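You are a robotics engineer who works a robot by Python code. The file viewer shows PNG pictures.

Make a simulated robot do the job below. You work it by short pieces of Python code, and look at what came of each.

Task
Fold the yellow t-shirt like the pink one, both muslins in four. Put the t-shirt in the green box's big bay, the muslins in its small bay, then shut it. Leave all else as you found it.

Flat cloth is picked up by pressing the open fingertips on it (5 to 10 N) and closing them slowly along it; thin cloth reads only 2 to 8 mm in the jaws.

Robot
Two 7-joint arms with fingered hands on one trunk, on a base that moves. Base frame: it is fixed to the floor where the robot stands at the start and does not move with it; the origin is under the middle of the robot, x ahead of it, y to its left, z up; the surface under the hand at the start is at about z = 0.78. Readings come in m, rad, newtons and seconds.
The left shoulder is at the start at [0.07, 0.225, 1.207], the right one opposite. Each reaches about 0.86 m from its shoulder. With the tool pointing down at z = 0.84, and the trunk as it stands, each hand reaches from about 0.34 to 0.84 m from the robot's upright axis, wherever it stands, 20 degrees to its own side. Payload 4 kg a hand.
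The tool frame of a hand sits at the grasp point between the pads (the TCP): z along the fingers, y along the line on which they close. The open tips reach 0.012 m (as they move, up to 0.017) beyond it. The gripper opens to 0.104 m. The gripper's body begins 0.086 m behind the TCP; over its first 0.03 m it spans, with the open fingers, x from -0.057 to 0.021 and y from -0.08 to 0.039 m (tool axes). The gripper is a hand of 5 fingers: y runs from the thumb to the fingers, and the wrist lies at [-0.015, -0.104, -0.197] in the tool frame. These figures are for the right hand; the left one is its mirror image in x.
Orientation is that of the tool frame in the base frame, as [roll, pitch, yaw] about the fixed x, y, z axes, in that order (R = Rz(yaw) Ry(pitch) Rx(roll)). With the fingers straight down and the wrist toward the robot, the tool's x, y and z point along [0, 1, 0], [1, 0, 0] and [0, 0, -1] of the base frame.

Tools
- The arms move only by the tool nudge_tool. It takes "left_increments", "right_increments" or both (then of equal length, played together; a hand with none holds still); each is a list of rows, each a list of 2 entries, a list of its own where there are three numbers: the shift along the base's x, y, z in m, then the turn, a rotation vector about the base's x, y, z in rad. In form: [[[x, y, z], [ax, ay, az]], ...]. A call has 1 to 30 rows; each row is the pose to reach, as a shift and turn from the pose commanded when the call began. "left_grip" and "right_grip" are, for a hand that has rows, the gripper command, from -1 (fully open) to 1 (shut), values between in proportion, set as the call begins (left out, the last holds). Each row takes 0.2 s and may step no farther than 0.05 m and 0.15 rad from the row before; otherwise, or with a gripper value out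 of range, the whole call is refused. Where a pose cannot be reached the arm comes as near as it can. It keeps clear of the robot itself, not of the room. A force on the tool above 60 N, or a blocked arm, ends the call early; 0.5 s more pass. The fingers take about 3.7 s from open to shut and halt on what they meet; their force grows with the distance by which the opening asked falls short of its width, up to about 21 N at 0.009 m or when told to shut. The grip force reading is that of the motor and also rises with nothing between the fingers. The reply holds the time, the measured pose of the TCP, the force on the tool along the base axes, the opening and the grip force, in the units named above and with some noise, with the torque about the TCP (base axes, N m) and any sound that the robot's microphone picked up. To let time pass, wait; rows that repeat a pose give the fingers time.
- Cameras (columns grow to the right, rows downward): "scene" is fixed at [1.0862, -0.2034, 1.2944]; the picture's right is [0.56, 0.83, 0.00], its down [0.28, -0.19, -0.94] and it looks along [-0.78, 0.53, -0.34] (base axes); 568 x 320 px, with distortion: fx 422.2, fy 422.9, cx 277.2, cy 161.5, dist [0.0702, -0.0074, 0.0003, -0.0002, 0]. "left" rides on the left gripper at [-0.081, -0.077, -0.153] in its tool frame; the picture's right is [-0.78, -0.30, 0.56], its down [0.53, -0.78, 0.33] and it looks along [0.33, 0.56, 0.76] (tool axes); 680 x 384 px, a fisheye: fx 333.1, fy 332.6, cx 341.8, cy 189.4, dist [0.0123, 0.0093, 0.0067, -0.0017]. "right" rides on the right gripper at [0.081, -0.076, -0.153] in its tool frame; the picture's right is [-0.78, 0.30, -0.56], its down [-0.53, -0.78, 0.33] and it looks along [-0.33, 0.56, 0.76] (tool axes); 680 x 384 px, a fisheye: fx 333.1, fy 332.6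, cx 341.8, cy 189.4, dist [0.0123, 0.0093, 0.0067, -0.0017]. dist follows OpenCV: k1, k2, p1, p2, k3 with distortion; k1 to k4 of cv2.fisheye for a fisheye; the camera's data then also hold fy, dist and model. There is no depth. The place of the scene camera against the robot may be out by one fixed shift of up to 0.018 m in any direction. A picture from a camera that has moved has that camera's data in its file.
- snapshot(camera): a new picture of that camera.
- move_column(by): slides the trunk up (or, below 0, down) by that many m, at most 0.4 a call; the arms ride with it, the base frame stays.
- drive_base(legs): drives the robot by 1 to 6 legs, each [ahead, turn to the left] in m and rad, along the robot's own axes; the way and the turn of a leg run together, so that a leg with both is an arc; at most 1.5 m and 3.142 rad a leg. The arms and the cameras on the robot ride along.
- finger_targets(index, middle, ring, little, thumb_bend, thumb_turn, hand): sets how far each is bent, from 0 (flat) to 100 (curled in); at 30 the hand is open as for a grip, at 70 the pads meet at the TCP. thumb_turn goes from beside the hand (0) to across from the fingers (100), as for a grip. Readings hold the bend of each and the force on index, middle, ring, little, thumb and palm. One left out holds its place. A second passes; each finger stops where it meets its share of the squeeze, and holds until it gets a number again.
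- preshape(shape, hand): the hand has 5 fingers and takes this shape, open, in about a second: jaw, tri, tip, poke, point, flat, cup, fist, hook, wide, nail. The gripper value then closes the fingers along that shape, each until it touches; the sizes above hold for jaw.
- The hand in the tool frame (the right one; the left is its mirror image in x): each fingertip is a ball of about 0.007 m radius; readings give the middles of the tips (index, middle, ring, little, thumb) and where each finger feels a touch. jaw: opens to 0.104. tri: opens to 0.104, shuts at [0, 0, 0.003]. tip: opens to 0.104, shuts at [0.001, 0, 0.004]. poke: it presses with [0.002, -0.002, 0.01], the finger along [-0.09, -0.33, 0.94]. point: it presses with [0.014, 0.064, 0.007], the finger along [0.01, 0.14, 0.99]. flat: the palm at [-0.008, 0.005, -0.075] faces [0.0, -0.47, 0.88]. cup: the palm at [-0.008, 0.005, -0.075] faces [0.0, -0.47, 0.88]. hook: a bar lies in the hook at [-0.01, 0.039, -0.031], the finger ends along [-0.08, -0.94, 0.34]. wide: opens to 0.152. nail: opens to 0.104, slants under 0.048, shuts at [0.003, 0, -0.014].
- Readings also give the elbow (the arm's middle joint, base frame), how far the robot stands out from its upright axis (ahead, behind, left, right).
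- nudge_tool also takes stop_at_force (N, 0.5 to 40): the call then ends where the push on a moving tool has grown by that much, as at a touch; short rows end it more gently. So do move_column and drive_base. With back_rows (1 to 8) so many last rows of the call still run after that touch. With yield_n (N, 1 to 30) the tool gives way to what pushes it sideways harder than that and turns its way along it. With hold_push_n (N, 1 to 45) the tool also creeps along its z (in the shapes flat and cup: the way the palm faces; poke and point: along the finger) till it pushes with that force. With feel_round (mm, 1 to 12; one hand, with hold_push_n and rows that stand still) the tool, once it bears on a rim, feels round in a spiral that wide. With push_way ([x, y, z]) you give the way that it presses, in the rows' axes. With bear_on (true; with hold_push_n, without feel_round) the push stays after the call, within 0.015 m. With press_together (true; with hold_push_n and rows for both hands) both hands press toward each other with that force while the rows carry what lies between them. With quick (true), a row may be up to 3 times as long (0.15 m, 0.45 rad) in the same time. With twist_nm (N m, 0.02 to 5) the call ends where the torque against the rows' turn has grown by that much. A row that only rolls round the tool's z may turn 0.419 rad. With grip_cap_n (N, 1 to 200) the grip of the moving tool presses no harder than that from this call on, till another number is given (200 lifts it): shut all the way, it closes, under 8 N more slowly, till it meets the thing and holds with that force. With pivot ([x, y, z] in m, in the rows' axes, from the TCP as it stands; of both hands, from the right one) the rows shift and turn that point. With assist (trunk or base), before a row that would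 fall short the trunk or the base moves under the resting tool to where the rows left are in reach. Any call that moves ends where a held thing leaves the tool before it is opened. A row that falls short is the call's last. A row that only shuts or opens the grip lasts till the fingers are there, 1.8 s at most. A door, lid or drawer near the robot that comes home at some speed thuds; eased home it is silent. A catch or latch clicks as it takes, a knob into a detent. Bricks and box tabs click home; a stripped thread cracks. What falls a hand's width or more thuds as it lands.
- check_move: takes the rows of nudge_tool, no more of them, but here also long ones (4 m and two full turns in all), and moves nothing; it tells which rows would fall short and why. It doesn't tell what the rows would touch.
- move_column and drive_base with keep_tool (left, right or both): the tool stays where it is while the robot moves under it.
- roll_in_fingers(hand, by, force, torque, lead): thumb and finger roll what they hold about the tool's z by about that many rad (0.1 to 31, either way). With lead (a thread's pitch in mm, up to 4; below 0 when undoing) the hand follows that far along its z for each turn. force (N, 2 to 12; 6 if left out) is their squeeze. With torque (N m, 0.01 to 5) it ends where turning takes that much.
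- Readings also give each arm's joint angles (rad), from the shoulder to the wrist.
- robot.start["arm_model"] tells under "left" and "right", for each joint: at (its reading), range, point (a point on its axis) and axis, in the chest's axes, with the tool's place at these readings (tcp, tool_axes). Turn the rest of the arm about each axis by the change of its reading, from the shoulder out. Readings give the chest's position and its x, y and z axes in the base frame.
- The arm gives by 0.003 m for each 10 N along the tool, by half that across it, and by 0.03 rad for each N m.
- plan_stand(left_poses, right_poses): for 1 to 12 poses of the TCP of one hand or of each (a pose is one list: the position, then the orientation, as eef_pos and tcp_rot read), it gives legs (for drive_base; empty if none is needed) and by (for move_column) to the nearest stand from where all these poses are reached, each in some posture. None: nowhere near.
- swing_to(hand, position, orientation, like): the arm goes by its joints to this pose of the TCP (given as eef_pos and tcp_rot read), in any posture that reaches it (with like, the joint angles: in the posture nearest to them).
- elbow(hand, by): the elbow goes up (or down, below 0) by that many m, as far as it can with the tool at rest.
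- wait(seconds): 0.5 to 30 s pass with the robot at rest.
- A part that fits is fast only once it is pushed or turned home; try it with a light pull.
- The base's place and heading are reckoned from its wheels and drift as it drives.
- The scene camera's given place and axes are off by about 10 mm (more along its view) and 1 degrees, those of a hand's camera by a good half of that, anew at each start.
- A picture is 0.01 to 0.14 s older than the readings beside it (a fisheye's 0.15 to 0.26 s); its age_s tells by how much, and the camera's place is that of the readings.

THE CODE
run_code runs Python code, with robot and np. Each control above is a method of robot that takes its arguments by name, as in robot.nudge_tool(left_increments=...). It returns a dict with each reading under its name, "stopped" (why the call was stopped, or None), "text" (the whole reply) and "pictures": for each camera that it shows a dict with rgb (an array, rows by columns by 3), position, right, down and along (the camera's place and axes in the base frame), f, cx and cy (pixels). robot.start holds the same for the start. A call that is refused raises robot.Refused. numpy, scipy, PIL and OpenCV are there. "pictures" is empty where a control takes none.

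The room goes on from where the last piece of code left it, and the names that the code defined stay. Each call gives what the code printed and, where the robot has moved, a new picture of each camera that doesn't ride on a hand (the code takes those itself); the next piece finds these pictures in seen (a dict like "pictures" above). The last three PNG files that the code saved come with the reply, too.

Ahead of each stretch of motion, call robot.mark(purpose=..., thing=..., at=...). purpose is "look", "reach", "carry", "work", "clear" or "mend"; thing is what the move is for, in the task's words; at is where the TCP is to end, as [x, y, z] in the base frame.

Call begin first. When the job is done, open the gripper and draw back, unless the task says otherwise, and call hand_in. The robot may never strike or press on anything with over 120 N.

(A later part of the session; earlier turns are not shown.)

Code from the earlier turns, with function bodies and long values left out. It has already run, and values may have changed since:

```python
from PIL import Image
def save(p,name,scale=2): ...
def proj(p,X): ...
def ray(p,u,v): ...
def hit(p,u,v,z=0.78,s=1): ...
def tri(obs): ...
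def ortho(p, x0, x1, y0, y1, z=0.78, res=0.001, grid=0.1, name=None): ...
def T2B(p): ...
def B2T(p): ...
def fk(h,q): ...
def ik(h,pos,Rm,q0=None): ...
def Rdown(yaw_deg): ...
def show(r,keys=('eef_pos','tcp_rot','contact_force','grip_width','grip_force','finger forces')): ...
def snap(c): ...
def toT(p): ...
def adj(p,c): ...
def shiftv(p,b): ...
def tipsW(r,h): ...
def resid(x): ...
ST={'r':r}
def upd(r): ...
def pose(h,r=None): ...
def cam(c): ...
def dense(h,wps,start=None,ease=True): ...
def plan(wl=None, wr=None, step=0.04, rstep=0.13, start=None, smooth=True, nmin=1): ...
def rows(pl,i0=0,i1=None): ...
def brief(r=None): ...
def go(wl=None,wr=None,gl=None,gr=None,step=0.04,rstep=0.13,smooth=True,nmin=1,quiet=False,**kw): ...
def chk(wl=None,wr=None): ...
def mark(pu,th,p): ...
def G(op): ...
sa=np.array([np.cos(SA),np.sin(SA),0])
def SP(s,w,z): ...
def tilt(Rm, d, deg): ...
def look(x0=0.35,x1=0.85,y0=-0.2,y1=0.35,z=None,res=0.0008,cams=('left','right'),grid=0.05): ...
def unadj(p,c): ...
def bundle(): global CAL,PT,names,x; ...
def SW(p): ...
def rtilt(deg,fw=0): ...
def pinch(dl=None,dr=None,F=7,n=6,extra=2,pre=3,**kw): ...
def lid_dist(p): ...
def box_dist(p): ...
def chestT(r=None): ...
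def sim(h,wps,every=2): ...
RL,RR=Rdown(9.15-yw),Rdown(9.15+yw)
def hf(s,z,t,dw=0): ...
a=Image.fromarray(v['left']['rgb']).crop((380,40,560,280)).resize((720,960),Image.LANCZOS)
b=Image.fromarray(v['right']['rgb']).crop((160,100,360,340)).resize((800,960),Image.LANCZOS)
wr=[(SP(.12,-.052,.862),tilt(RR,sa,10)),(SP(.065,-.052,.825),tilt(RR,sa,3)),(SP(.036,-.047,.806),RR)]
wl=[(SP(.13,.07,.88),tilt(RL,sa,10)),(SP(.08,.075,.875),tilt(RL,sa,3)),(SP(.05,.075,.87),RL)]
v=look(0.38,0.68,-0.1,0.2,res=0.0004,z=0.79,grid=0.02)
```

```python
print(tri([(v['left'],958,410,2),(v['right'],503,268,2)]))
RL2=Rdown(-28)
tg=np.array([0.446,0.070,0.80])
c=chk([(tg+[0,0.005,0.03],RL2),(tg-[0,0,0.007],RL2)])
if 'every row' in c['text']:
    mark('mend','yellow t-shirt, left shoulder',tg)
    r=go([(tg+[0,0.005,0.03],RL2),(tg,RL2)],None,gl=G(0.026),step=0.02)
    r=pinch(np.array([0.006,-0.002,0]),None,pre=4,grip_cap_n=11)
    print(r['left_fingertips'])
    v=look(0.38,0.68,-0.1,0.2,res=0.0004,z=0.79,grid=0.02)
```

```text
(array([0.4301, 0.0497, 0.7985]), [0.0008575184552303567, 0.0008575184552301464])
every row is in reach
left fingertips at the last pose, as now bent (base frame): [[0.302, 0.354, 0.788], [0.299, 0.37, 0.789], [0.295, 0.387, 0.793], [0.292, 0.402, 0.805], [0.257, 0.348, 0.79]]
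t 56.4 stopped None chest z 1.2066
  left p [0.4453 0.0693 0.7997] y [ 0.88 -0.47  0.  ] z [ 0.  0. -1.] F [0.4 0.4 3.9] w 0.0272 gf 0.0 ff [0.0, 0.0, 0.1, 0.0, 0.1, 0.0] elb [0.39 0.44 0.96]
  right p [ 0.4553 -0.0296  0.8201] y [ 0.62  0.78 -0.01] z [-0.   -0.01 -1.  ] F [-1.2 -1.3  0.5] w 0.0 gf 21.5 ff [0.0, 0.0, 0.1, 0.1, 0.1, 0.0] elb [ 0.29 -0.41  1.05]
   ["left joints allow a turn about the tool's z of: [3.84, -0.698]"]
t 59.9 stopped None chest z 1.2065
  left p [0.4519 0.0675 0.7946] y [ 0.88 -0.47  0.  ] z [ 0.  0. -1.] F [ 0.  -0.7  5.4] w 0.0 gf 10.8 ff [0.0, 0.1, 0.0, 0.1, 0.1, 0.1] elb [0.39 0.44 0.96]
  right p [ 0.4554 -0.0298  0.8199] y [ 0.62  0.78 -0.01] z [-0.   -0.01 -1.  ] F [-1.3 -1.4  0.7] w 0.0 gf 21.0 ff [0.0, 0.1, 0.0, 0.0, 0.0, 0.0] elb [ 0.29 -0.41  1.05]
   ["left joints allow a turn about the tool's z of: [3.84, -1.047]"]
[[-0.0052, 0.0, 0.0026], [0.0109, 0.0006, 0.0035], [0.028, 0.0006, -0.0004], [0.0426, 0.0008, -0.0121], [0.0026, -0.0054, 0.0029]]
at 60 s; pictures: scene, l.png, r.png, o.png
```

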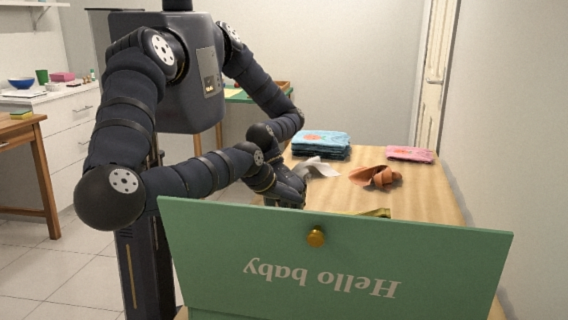

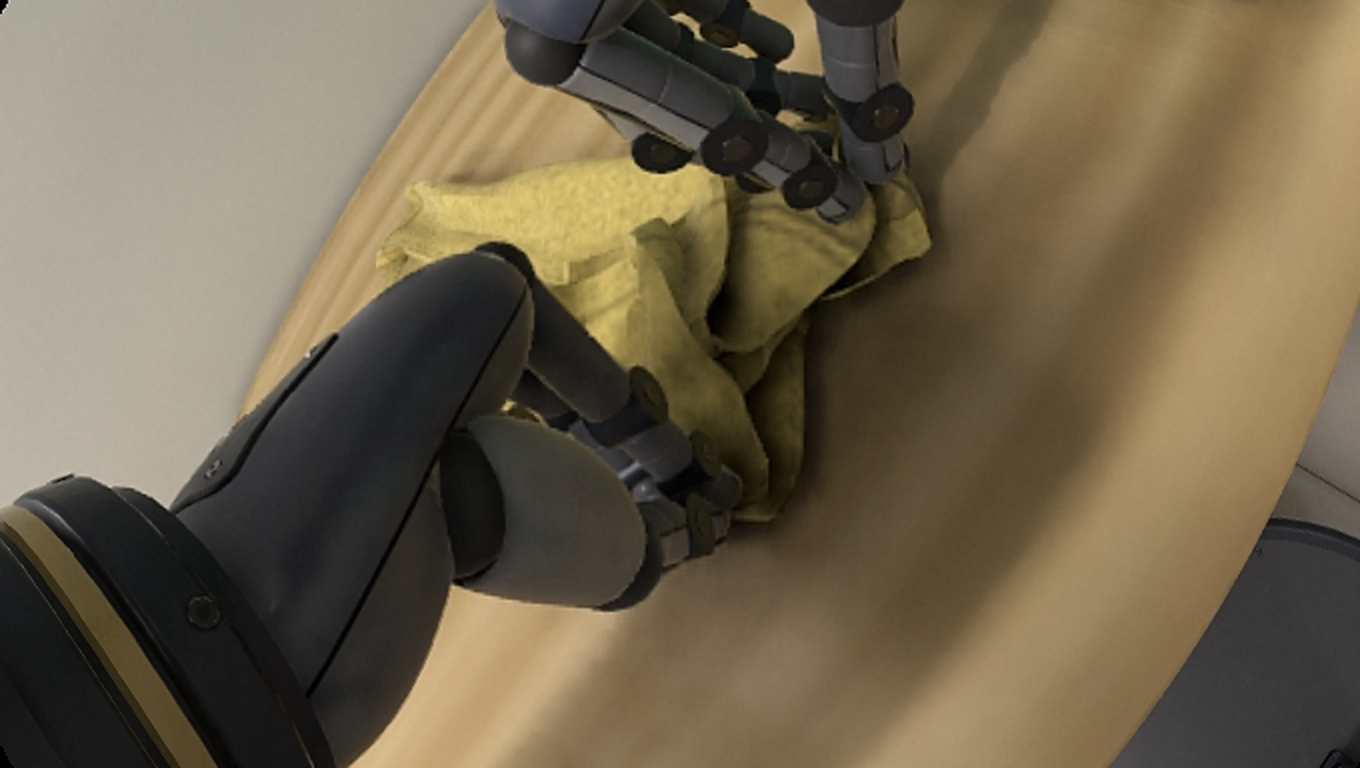

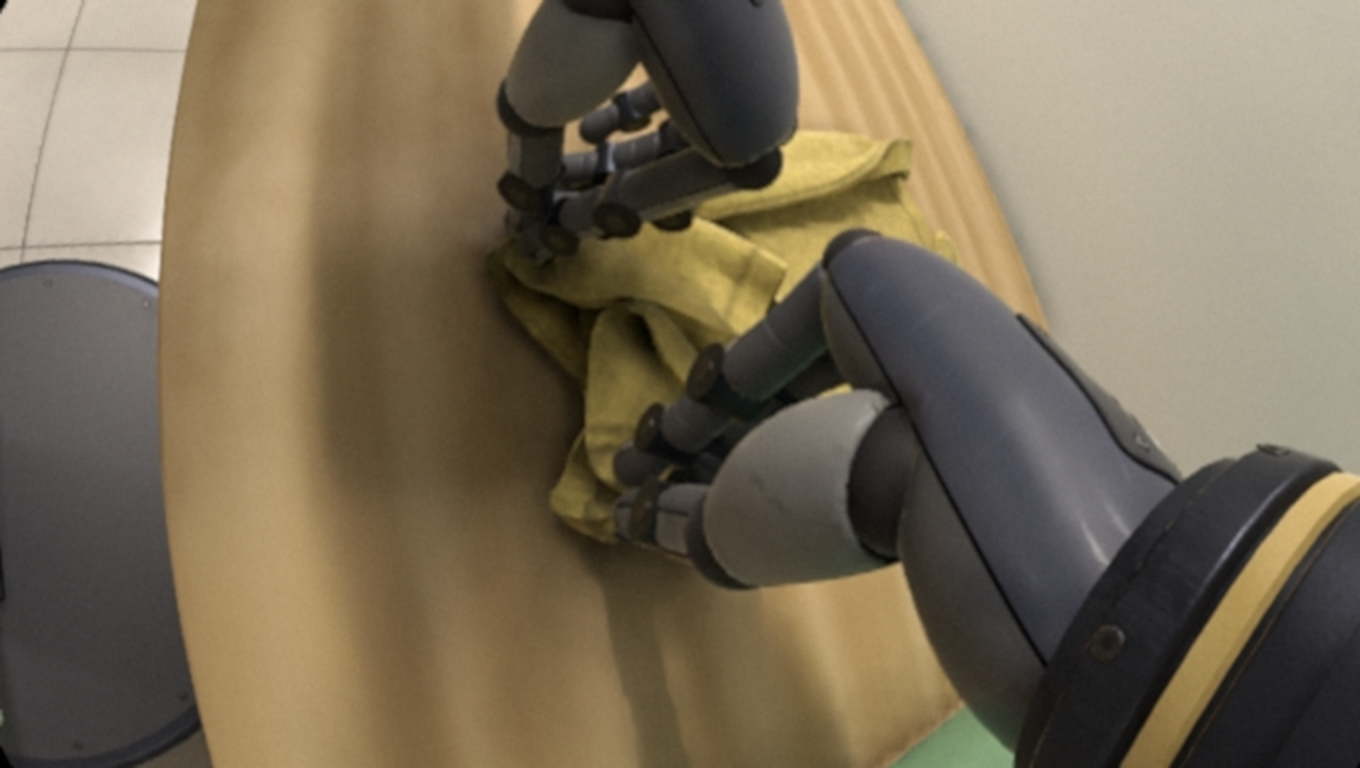

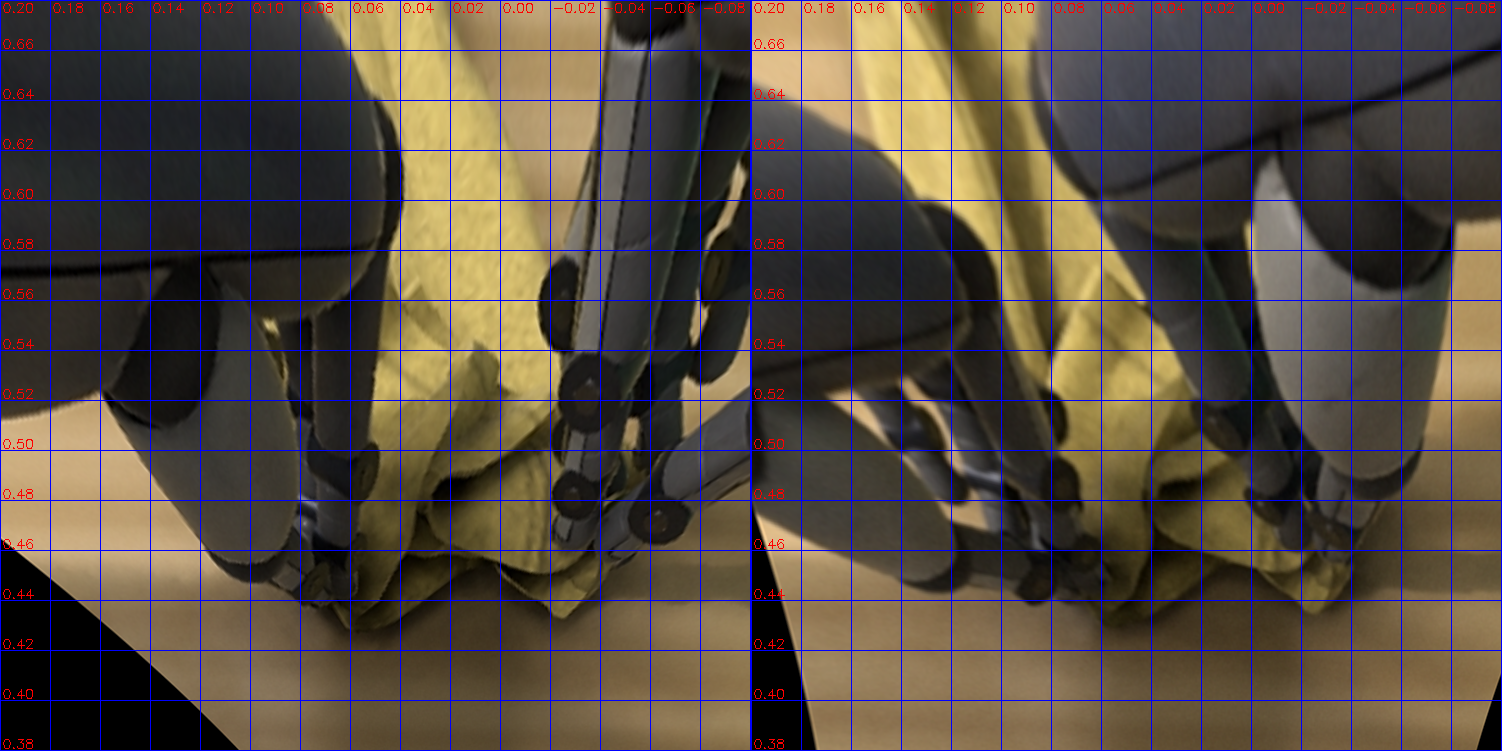

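```python
r=go([(np.array([0.452,0.085,0.83]),RL2),(np.array([0.455,0.128,0.865]),RL)],[(np.array([0.46,-0.022,0.84]),RR),(np.array([0.475,-0.002,0.865]),RR)],step=0.015)
print(r['left_fingertips'],r['right_fingertips'])
v=look()
```

```text
t 61.9 stopped None chest z 1.2067
  left p [0.4548 0.1286 0.8651] y [ 0.84 -0.54  0.  ] z [ 0. -0. -1.] F [-0.5 -0.2  1. ] w 0.0 gf 2.8 ff [0.0, 0.0, 0.0, 0.1, 0.1, 0.0] elb [0.39 0.5  1.01]
  right p [ 0.475  -0.0017  0.8655] y [ 0.63  0.78 -0.  ] z [ 0.01 -0.   -1.  ] F [-1.2 -2.  -0.5] w 0.0 gf 21.3 ff [0.1, 0.0, 0.0, 0.0, 0.0, 0.0] elb [ 0.32 -0.39  1.04]
   ["left joints allow a turn about the tool's z of: [4.538, -0.524]", "right joints allow a turn about the tool's z of: [1.571, -4.014]"]
[[-0.0057, 0.0009, 0.0041], [0.0106, 0.0026, 0.0046], [0.0279, 0.0035, -0.0001], [0.043, 0.0053, -0.0118], [0.0022, -0.0071, 0.004]] [[0.0061, 0.0035, 0.005], [-0.0105, 0.0059, 0.0046], [-0.0274, 0.001, 0.0004], [-0.0426, 0.0016, -0.0126], [-0.0002, -0.0094, 0.0035]]
at 63 s; pictures: scene, l.png, r.png, o.png
```

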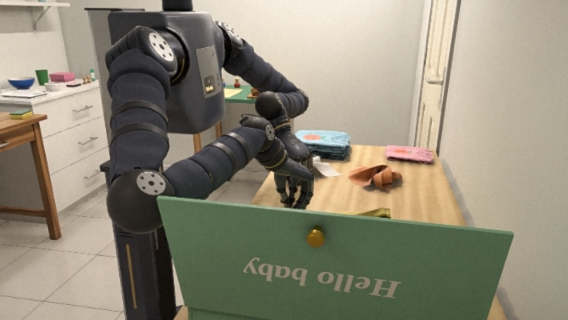

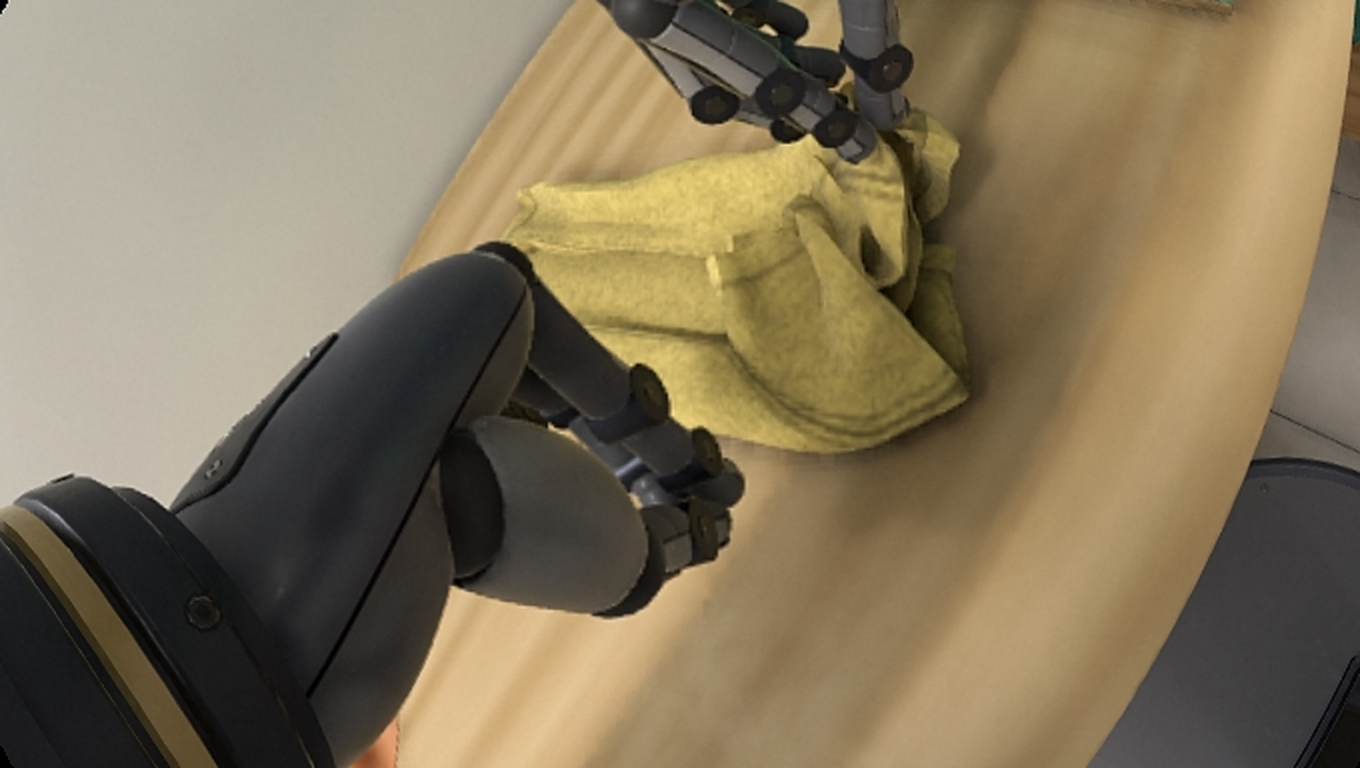

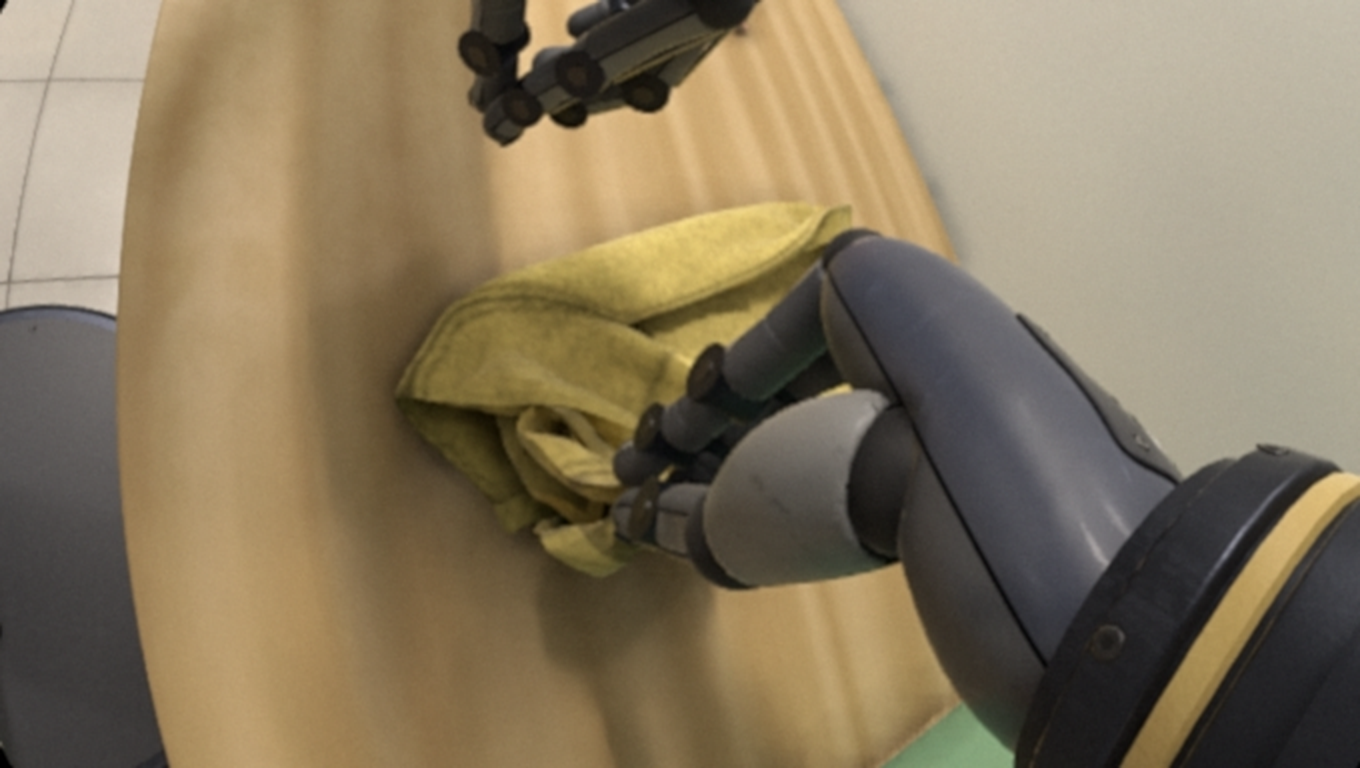

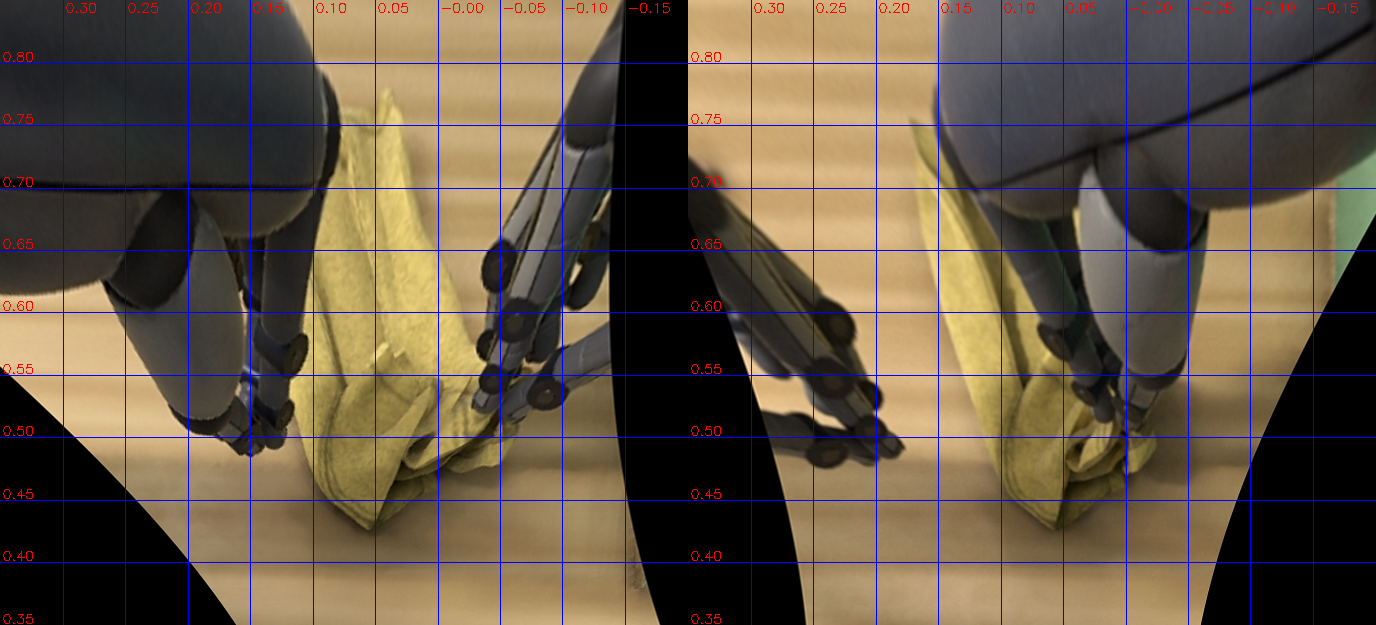

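```python
RL2=Rdown(-25)
tg=np.array([0.469,0.062,0.80])
wl=[(np.array([0.462,0.10,0.86]),RL2),(tg+[0,0.004,0.035],RL2)]
wr=[(np.array([0.466,-0.03,0.84]),RR),(np.array([0.462,-0.045,0.818]),RR)]
c=chk(wl+[(tg-[0,0,.007],RL2)],wr+[wr[-1]])
if 'every row' in c['text']:
    r=go(wl,wr,gl=G(0.038),step=0.012,grip_cap_n=200)
    v=look(0.38,0.68,-0.1,0.2,res=0.0004,z=0.79,grid=0.02)
```

```text
every row is in reach
left fingertips at the last pose, as now bent (base frame): [[0.305, 0.357, 0.79], [0.302, 0.375, 0.789], [0.297, 0.392, 0.793], [0.294, 0.406, 0.805], [0.295, 0.364, 0.791]]
right fingertips at the last pose, as now bent (base frame): [[0.362, 0.284, 0.813], [0.38, 0.288, 0.813], [0.397, 0.283, 0.818], [0.413, 0.286, 0.831], [0.37, 0.272, 0.814]]
t 66.9 stopped None chest z 1.2069
  left p [0.4689 0.0649 0.8346] y [ 0.9  -0.43 -0.01] z [-0.01 -0.   -1.  ] F [-0.5  1.2  1.6] w 0.0384 gf 0.1 ff [0.0, 0.1, 0.0, 0.0, 0.0, 0.0] elb [0.41 0.43 0.97]
  right p [ 0.4621 -0.0459  0.8172] y [0.63 0.78 0.  ] z [-0.  0. -1.] F [-0.9  0.1 -0.3] w 0.0 gf 21.0 ff [0.0, 0.1, 0.1, 0.0, 0.0, 0.0] elb [ 0.28 -0.42  1.06]
   ["left joints allow a turn about the tool's z of: [4.363, -0.524]", "right joints allow a turn about the tool's z of: [1.92, -3.665]"]
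at 67 s; pictures: scene, l.png, r.png, o.png
```

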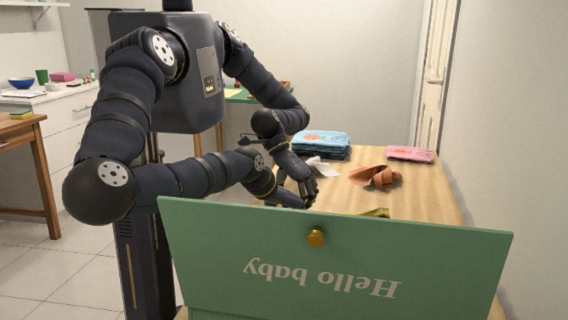

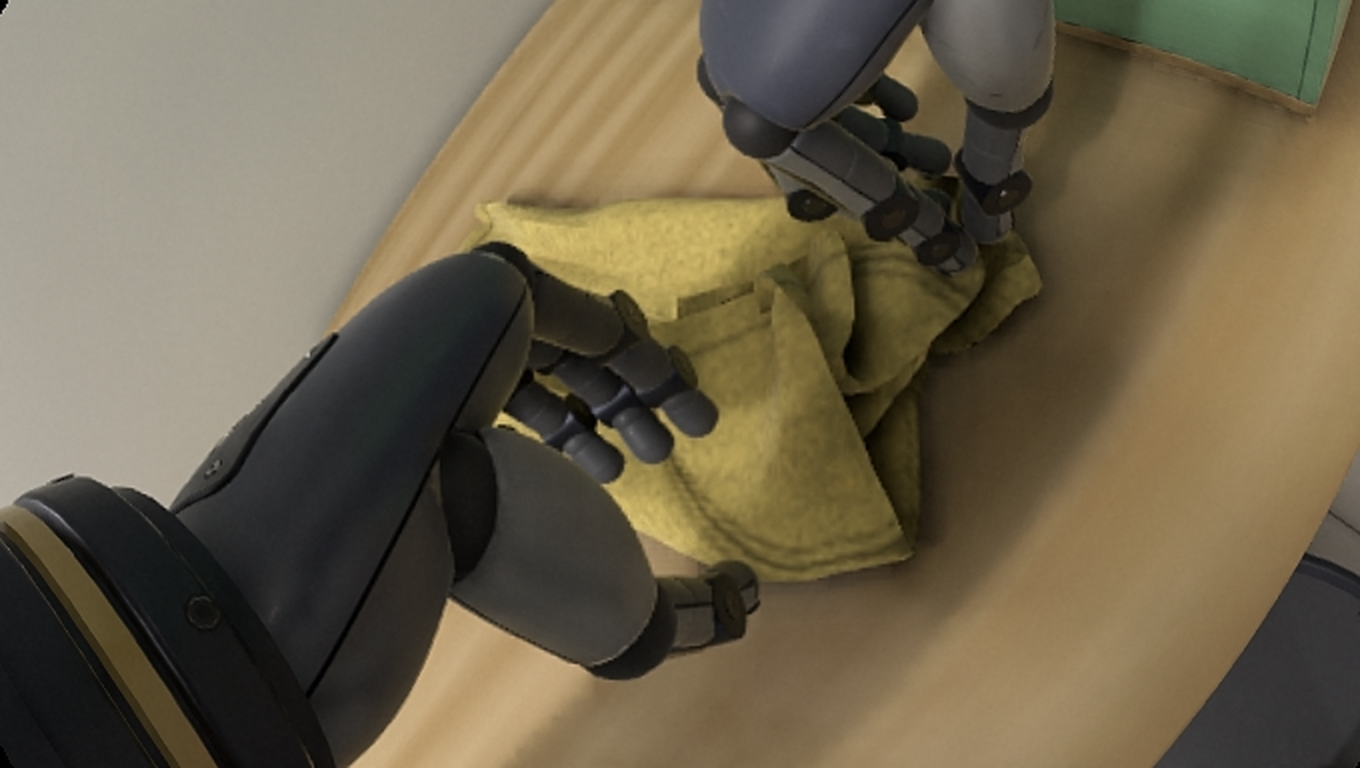

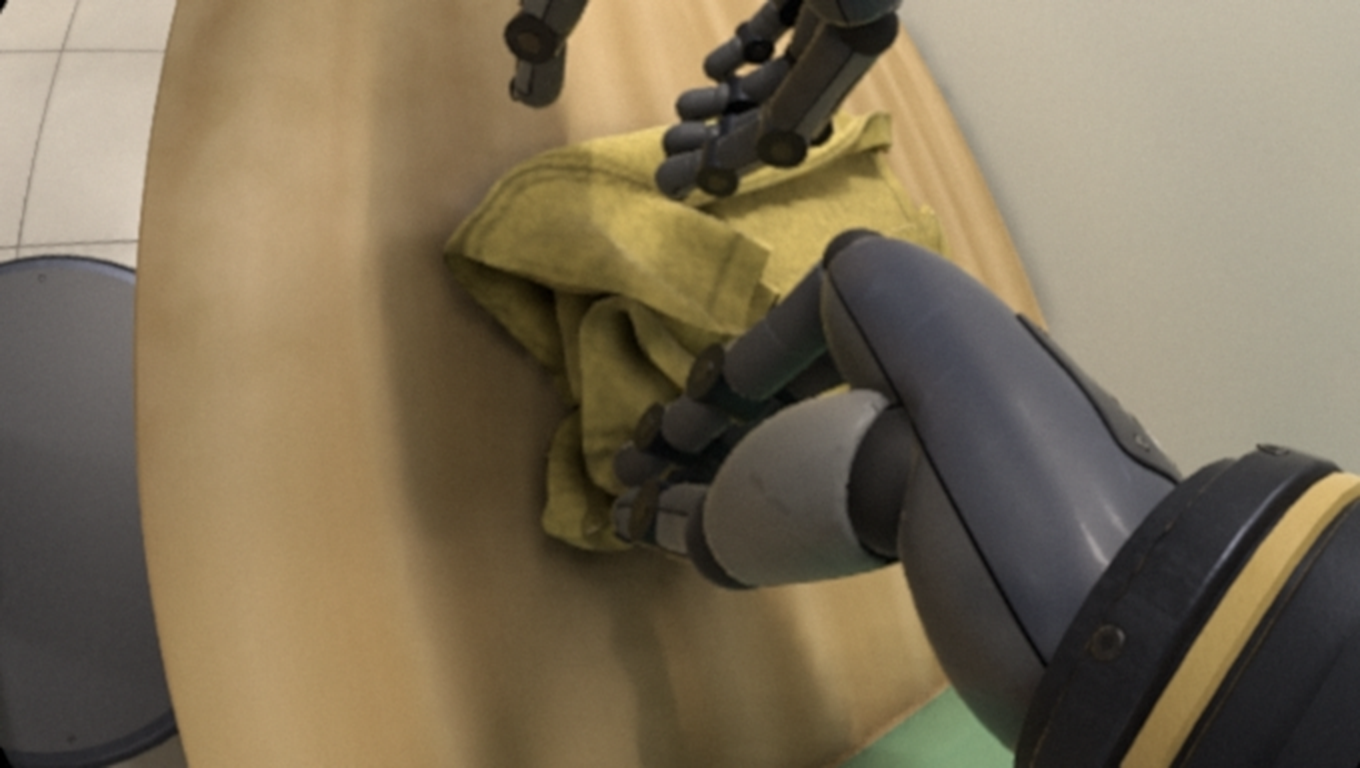

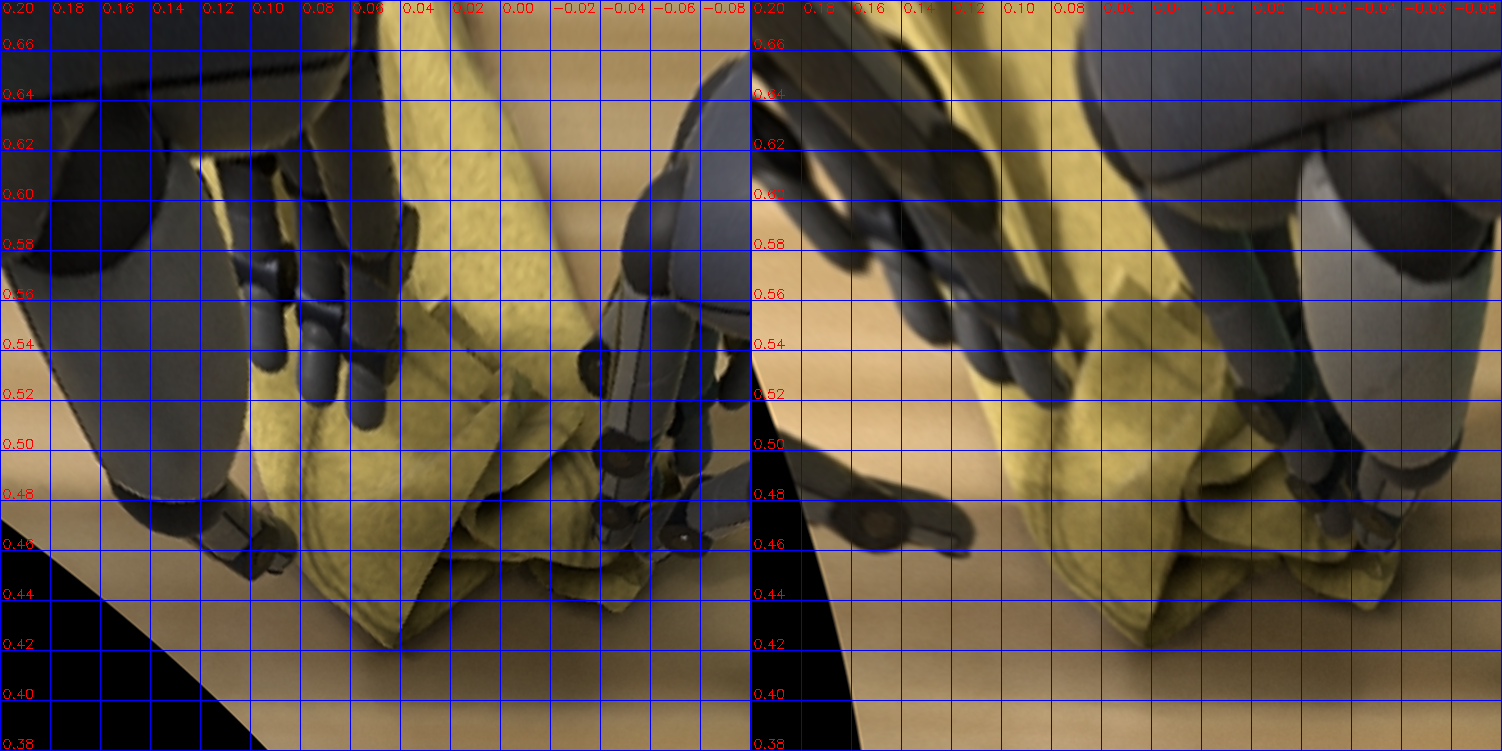

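```python
RL2=Rdown(-23)
tg=np.array([0.469,0.051,0.802])
c=chk([(tg,RL2),(tg-[0,0,.008],RL2)])
if 'every row' in c['text']:
    r=go([(tg,RL2)],None,step=0.015,quiet=True)
    r=pinch(np.array([0.004,0.0,0]),None,pre=4,n=7,F=8)
    print(r['left_fingertips'])
    p=pose('left')[0]
    r=go([(p+[0,0.012,0.022],RL2)],None,step=0.008)
    print(r['left_fingertips'])
    v=look(0.38,0.68,-0.1,0.2,res=0.0004,z=0.79,grid=0.02)
```

```text
every row is in reach
left fingertips at the last pose, as now bent (base frame): [[0.335, 0.36, 0.789], [0.33, 0.376, 0.79], [0.325, 0.392, 0.794], [0.321, 0.406, 0.806], [0.283, 0.347, 0.792]]
t 72.6 stopped None chest z 1.2069
  left p [0.4719 0.0514 0.7953] y [ 0.92 -0.39  0.  ] z [ 0.  0. -1.] F [-2.  -0.9  8.1] w 0.0 gf 20.7 ff [0.0, 0.0, 0.0, 0.0, 0.0, 0.0] elb [0.4  0.41 0.96]
  right p [ 0.4616 -0.0457  0.8177] y [0.63 0.78 0.  ] z [-0.  0. -1.] F [-1.   0.2 -0.3] w 0.0 gf 21.2 ff [0.0, 0.0, 0.0, 0.0, 0.0, 0.0] elb [ 0.28 -0.42  1.06]
   ["left joints allow a turn about the tool's z of: [4.014, -0.698]"]
[[-0.0086, 0.0049, 0.0052], [0.0098, 0.0065, 0.0036], [0.0278, 0.0015, 0.0005], [0.0428, 0.0025, -0.0128], [0.0, -0.0121, 0.0039]]
t 73.9 stopped None chest z 1.2069
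  left p [0.4727 0.0637 0.8152] y [ 0.92 -0.39  0.  ] z [ 0.  0. -1.] F [ 0.8 -2.1  0.4] w 0.0 gf 20.2 ff [0.0, 0.0, 0.0, 0.0, 0.0, 0.1] elb [0.4  0.42 0.96]
  right p [ 0.462  -0.0457  0.8177] y [0.63 0.78 0.  ] z [-0.  0. -1.] F [-1.1  0.5 -0.2] w 0.0 gf 20.7 ff [0.0, 0.0, 0.2, 0.0, 0.0, 0.0] elb [ 0.28 -0.42  1.06]
   ["left joints allow a turn about the tool's z of: [4.538, -0.873]"]
[[-0.0086, 0.0049, 0.0052], [0.0099, 0.0071, 0.006], [0.0278, 0.0015, 0.0005], [0.0428, 0.0025, -0.0128], [0.0001, -0.0117, 0.0048]]
at 75 s; pictures: scene, l.png, r.png, o.png
```

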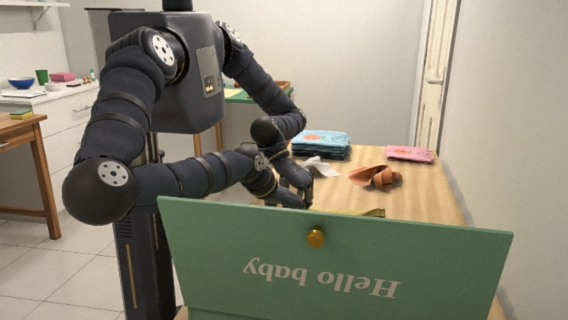

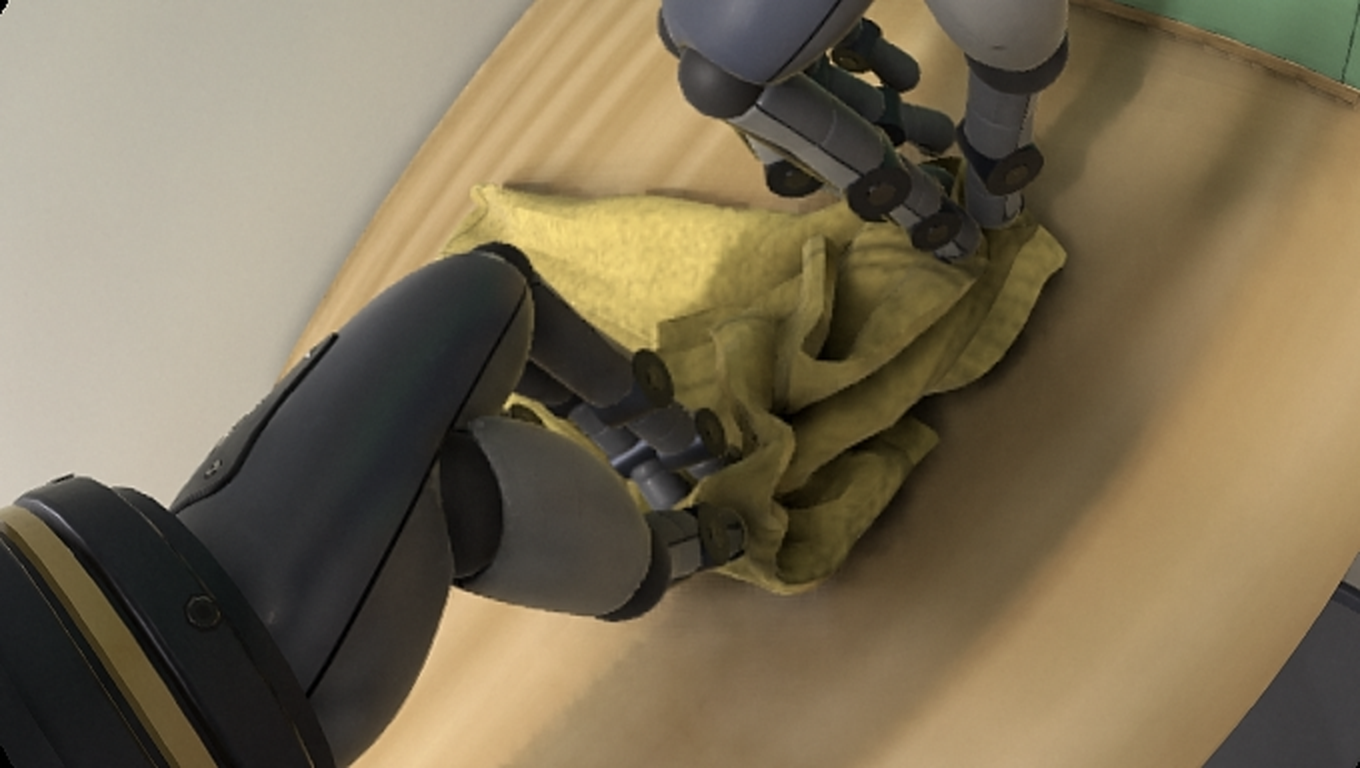

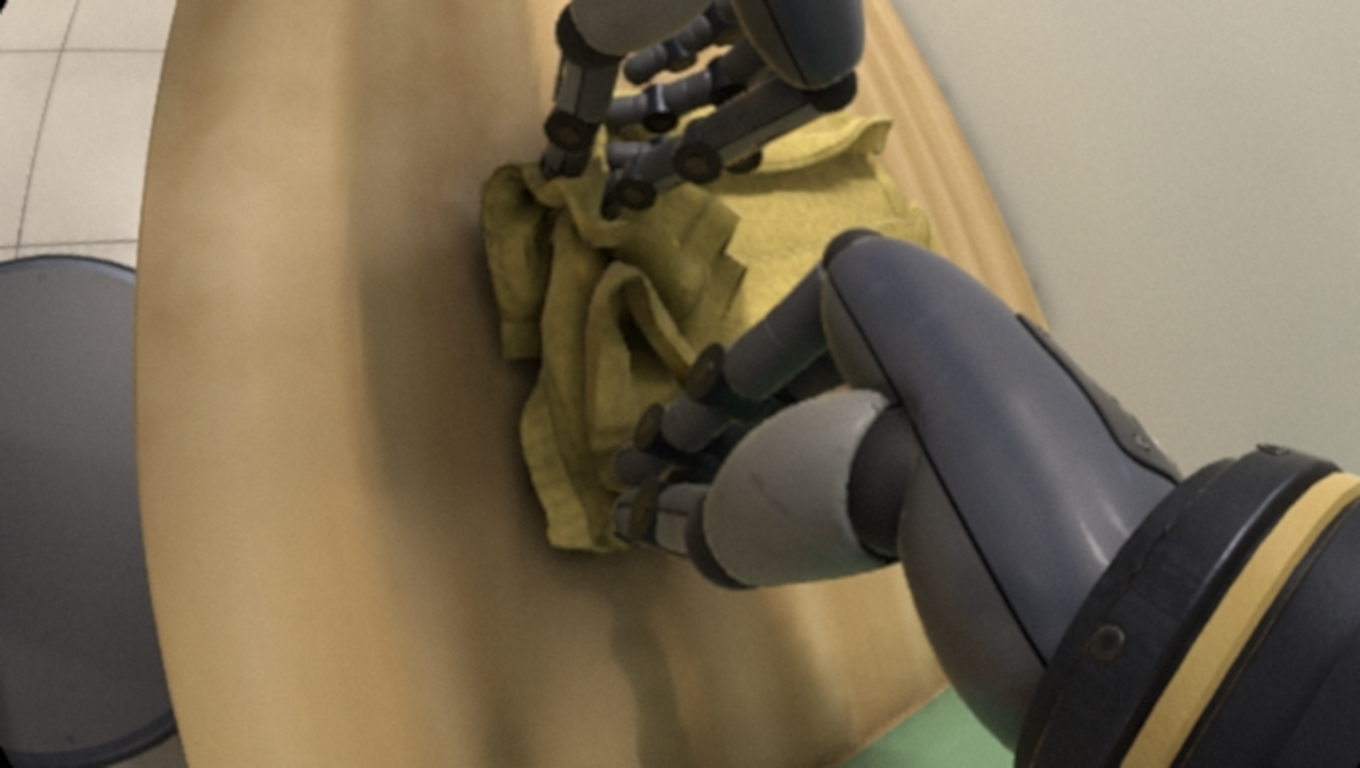

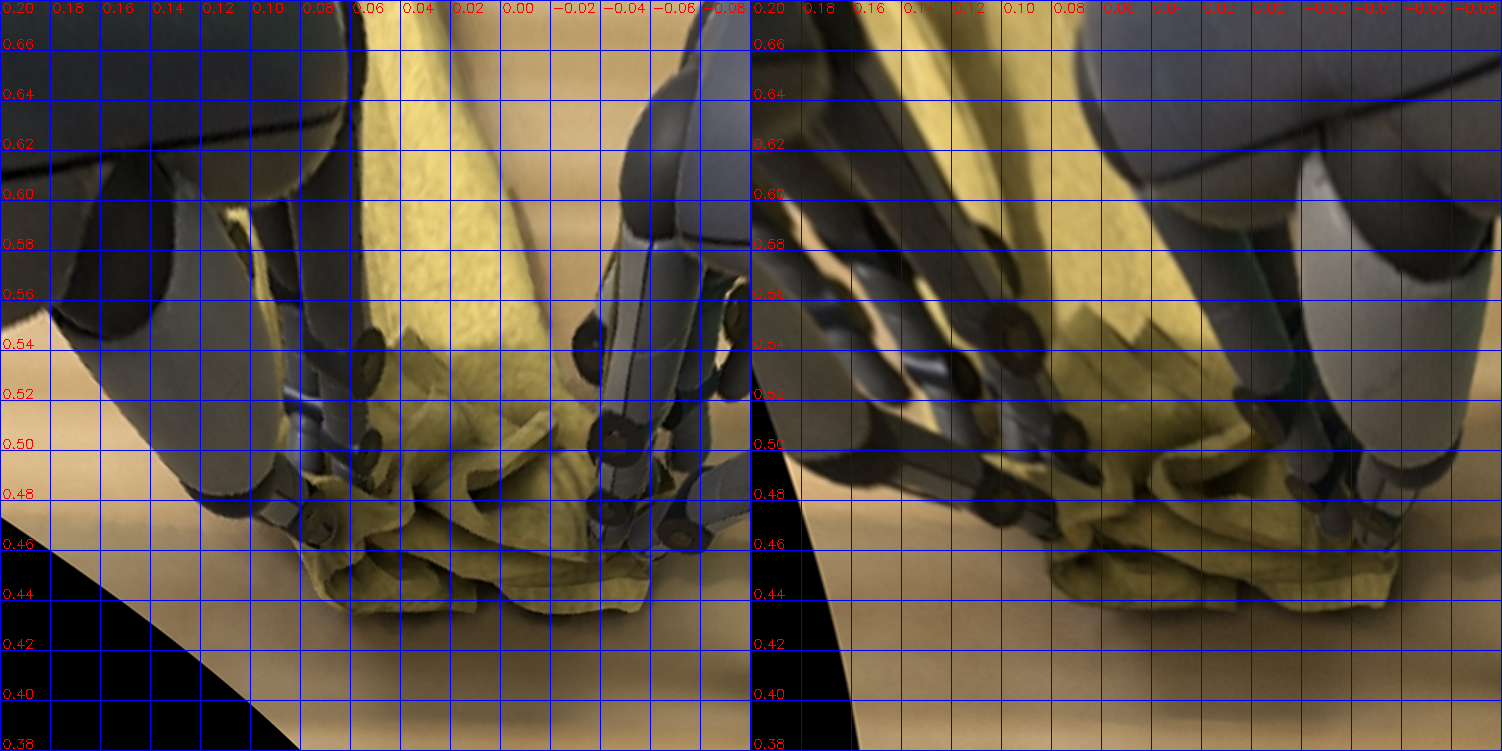

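```python
r=go([(np.array([0.468,0.085,0.85]),RL2),(np.array([0.465,0.122,0.875]),RL2)],[(np.array([0.46,-0.028,0.85]),RR),(np.array([0.458,0.003,0.865]),RR)],step=0.015)
v=look(0.38,0.68,-0.1,0.2,res=0.0004,z=0.80,grid=0.02)
```

```text
t 76.3 stopped None chest z 1.2076
  left p [0.4649 0.1223 0.875 ] y [ 0.92 -0.39 -0.  ] z [-0. -0. -1.] F [ 0.9 -1.9  1. ] w 0.0 gf 21.1 ff [0.0, 0.0, 0.0, 0.0, 0.0, 0.0] elb [0.4  0.48 0.99]
  right p [0.4584 0.0037 0.8654] y [0.62 0.78 0.  ] z [ 0. -0. -1.] F [-0.3 -0.2 -0.5] w 0.0 gf 20.7 ff [0.1, 0.0, 0.0, 0.1, 0.0, 0.0] elb [ 0.32 -0.38  1.03]
   ["left joints allow a turn about the tool's z of: [4.538, -0.349]", "right joints allow a turn about the tool's z of: [0.175, -3.84]"]
at 77 s; pictures: scene, l.png, r.png, o.png
```

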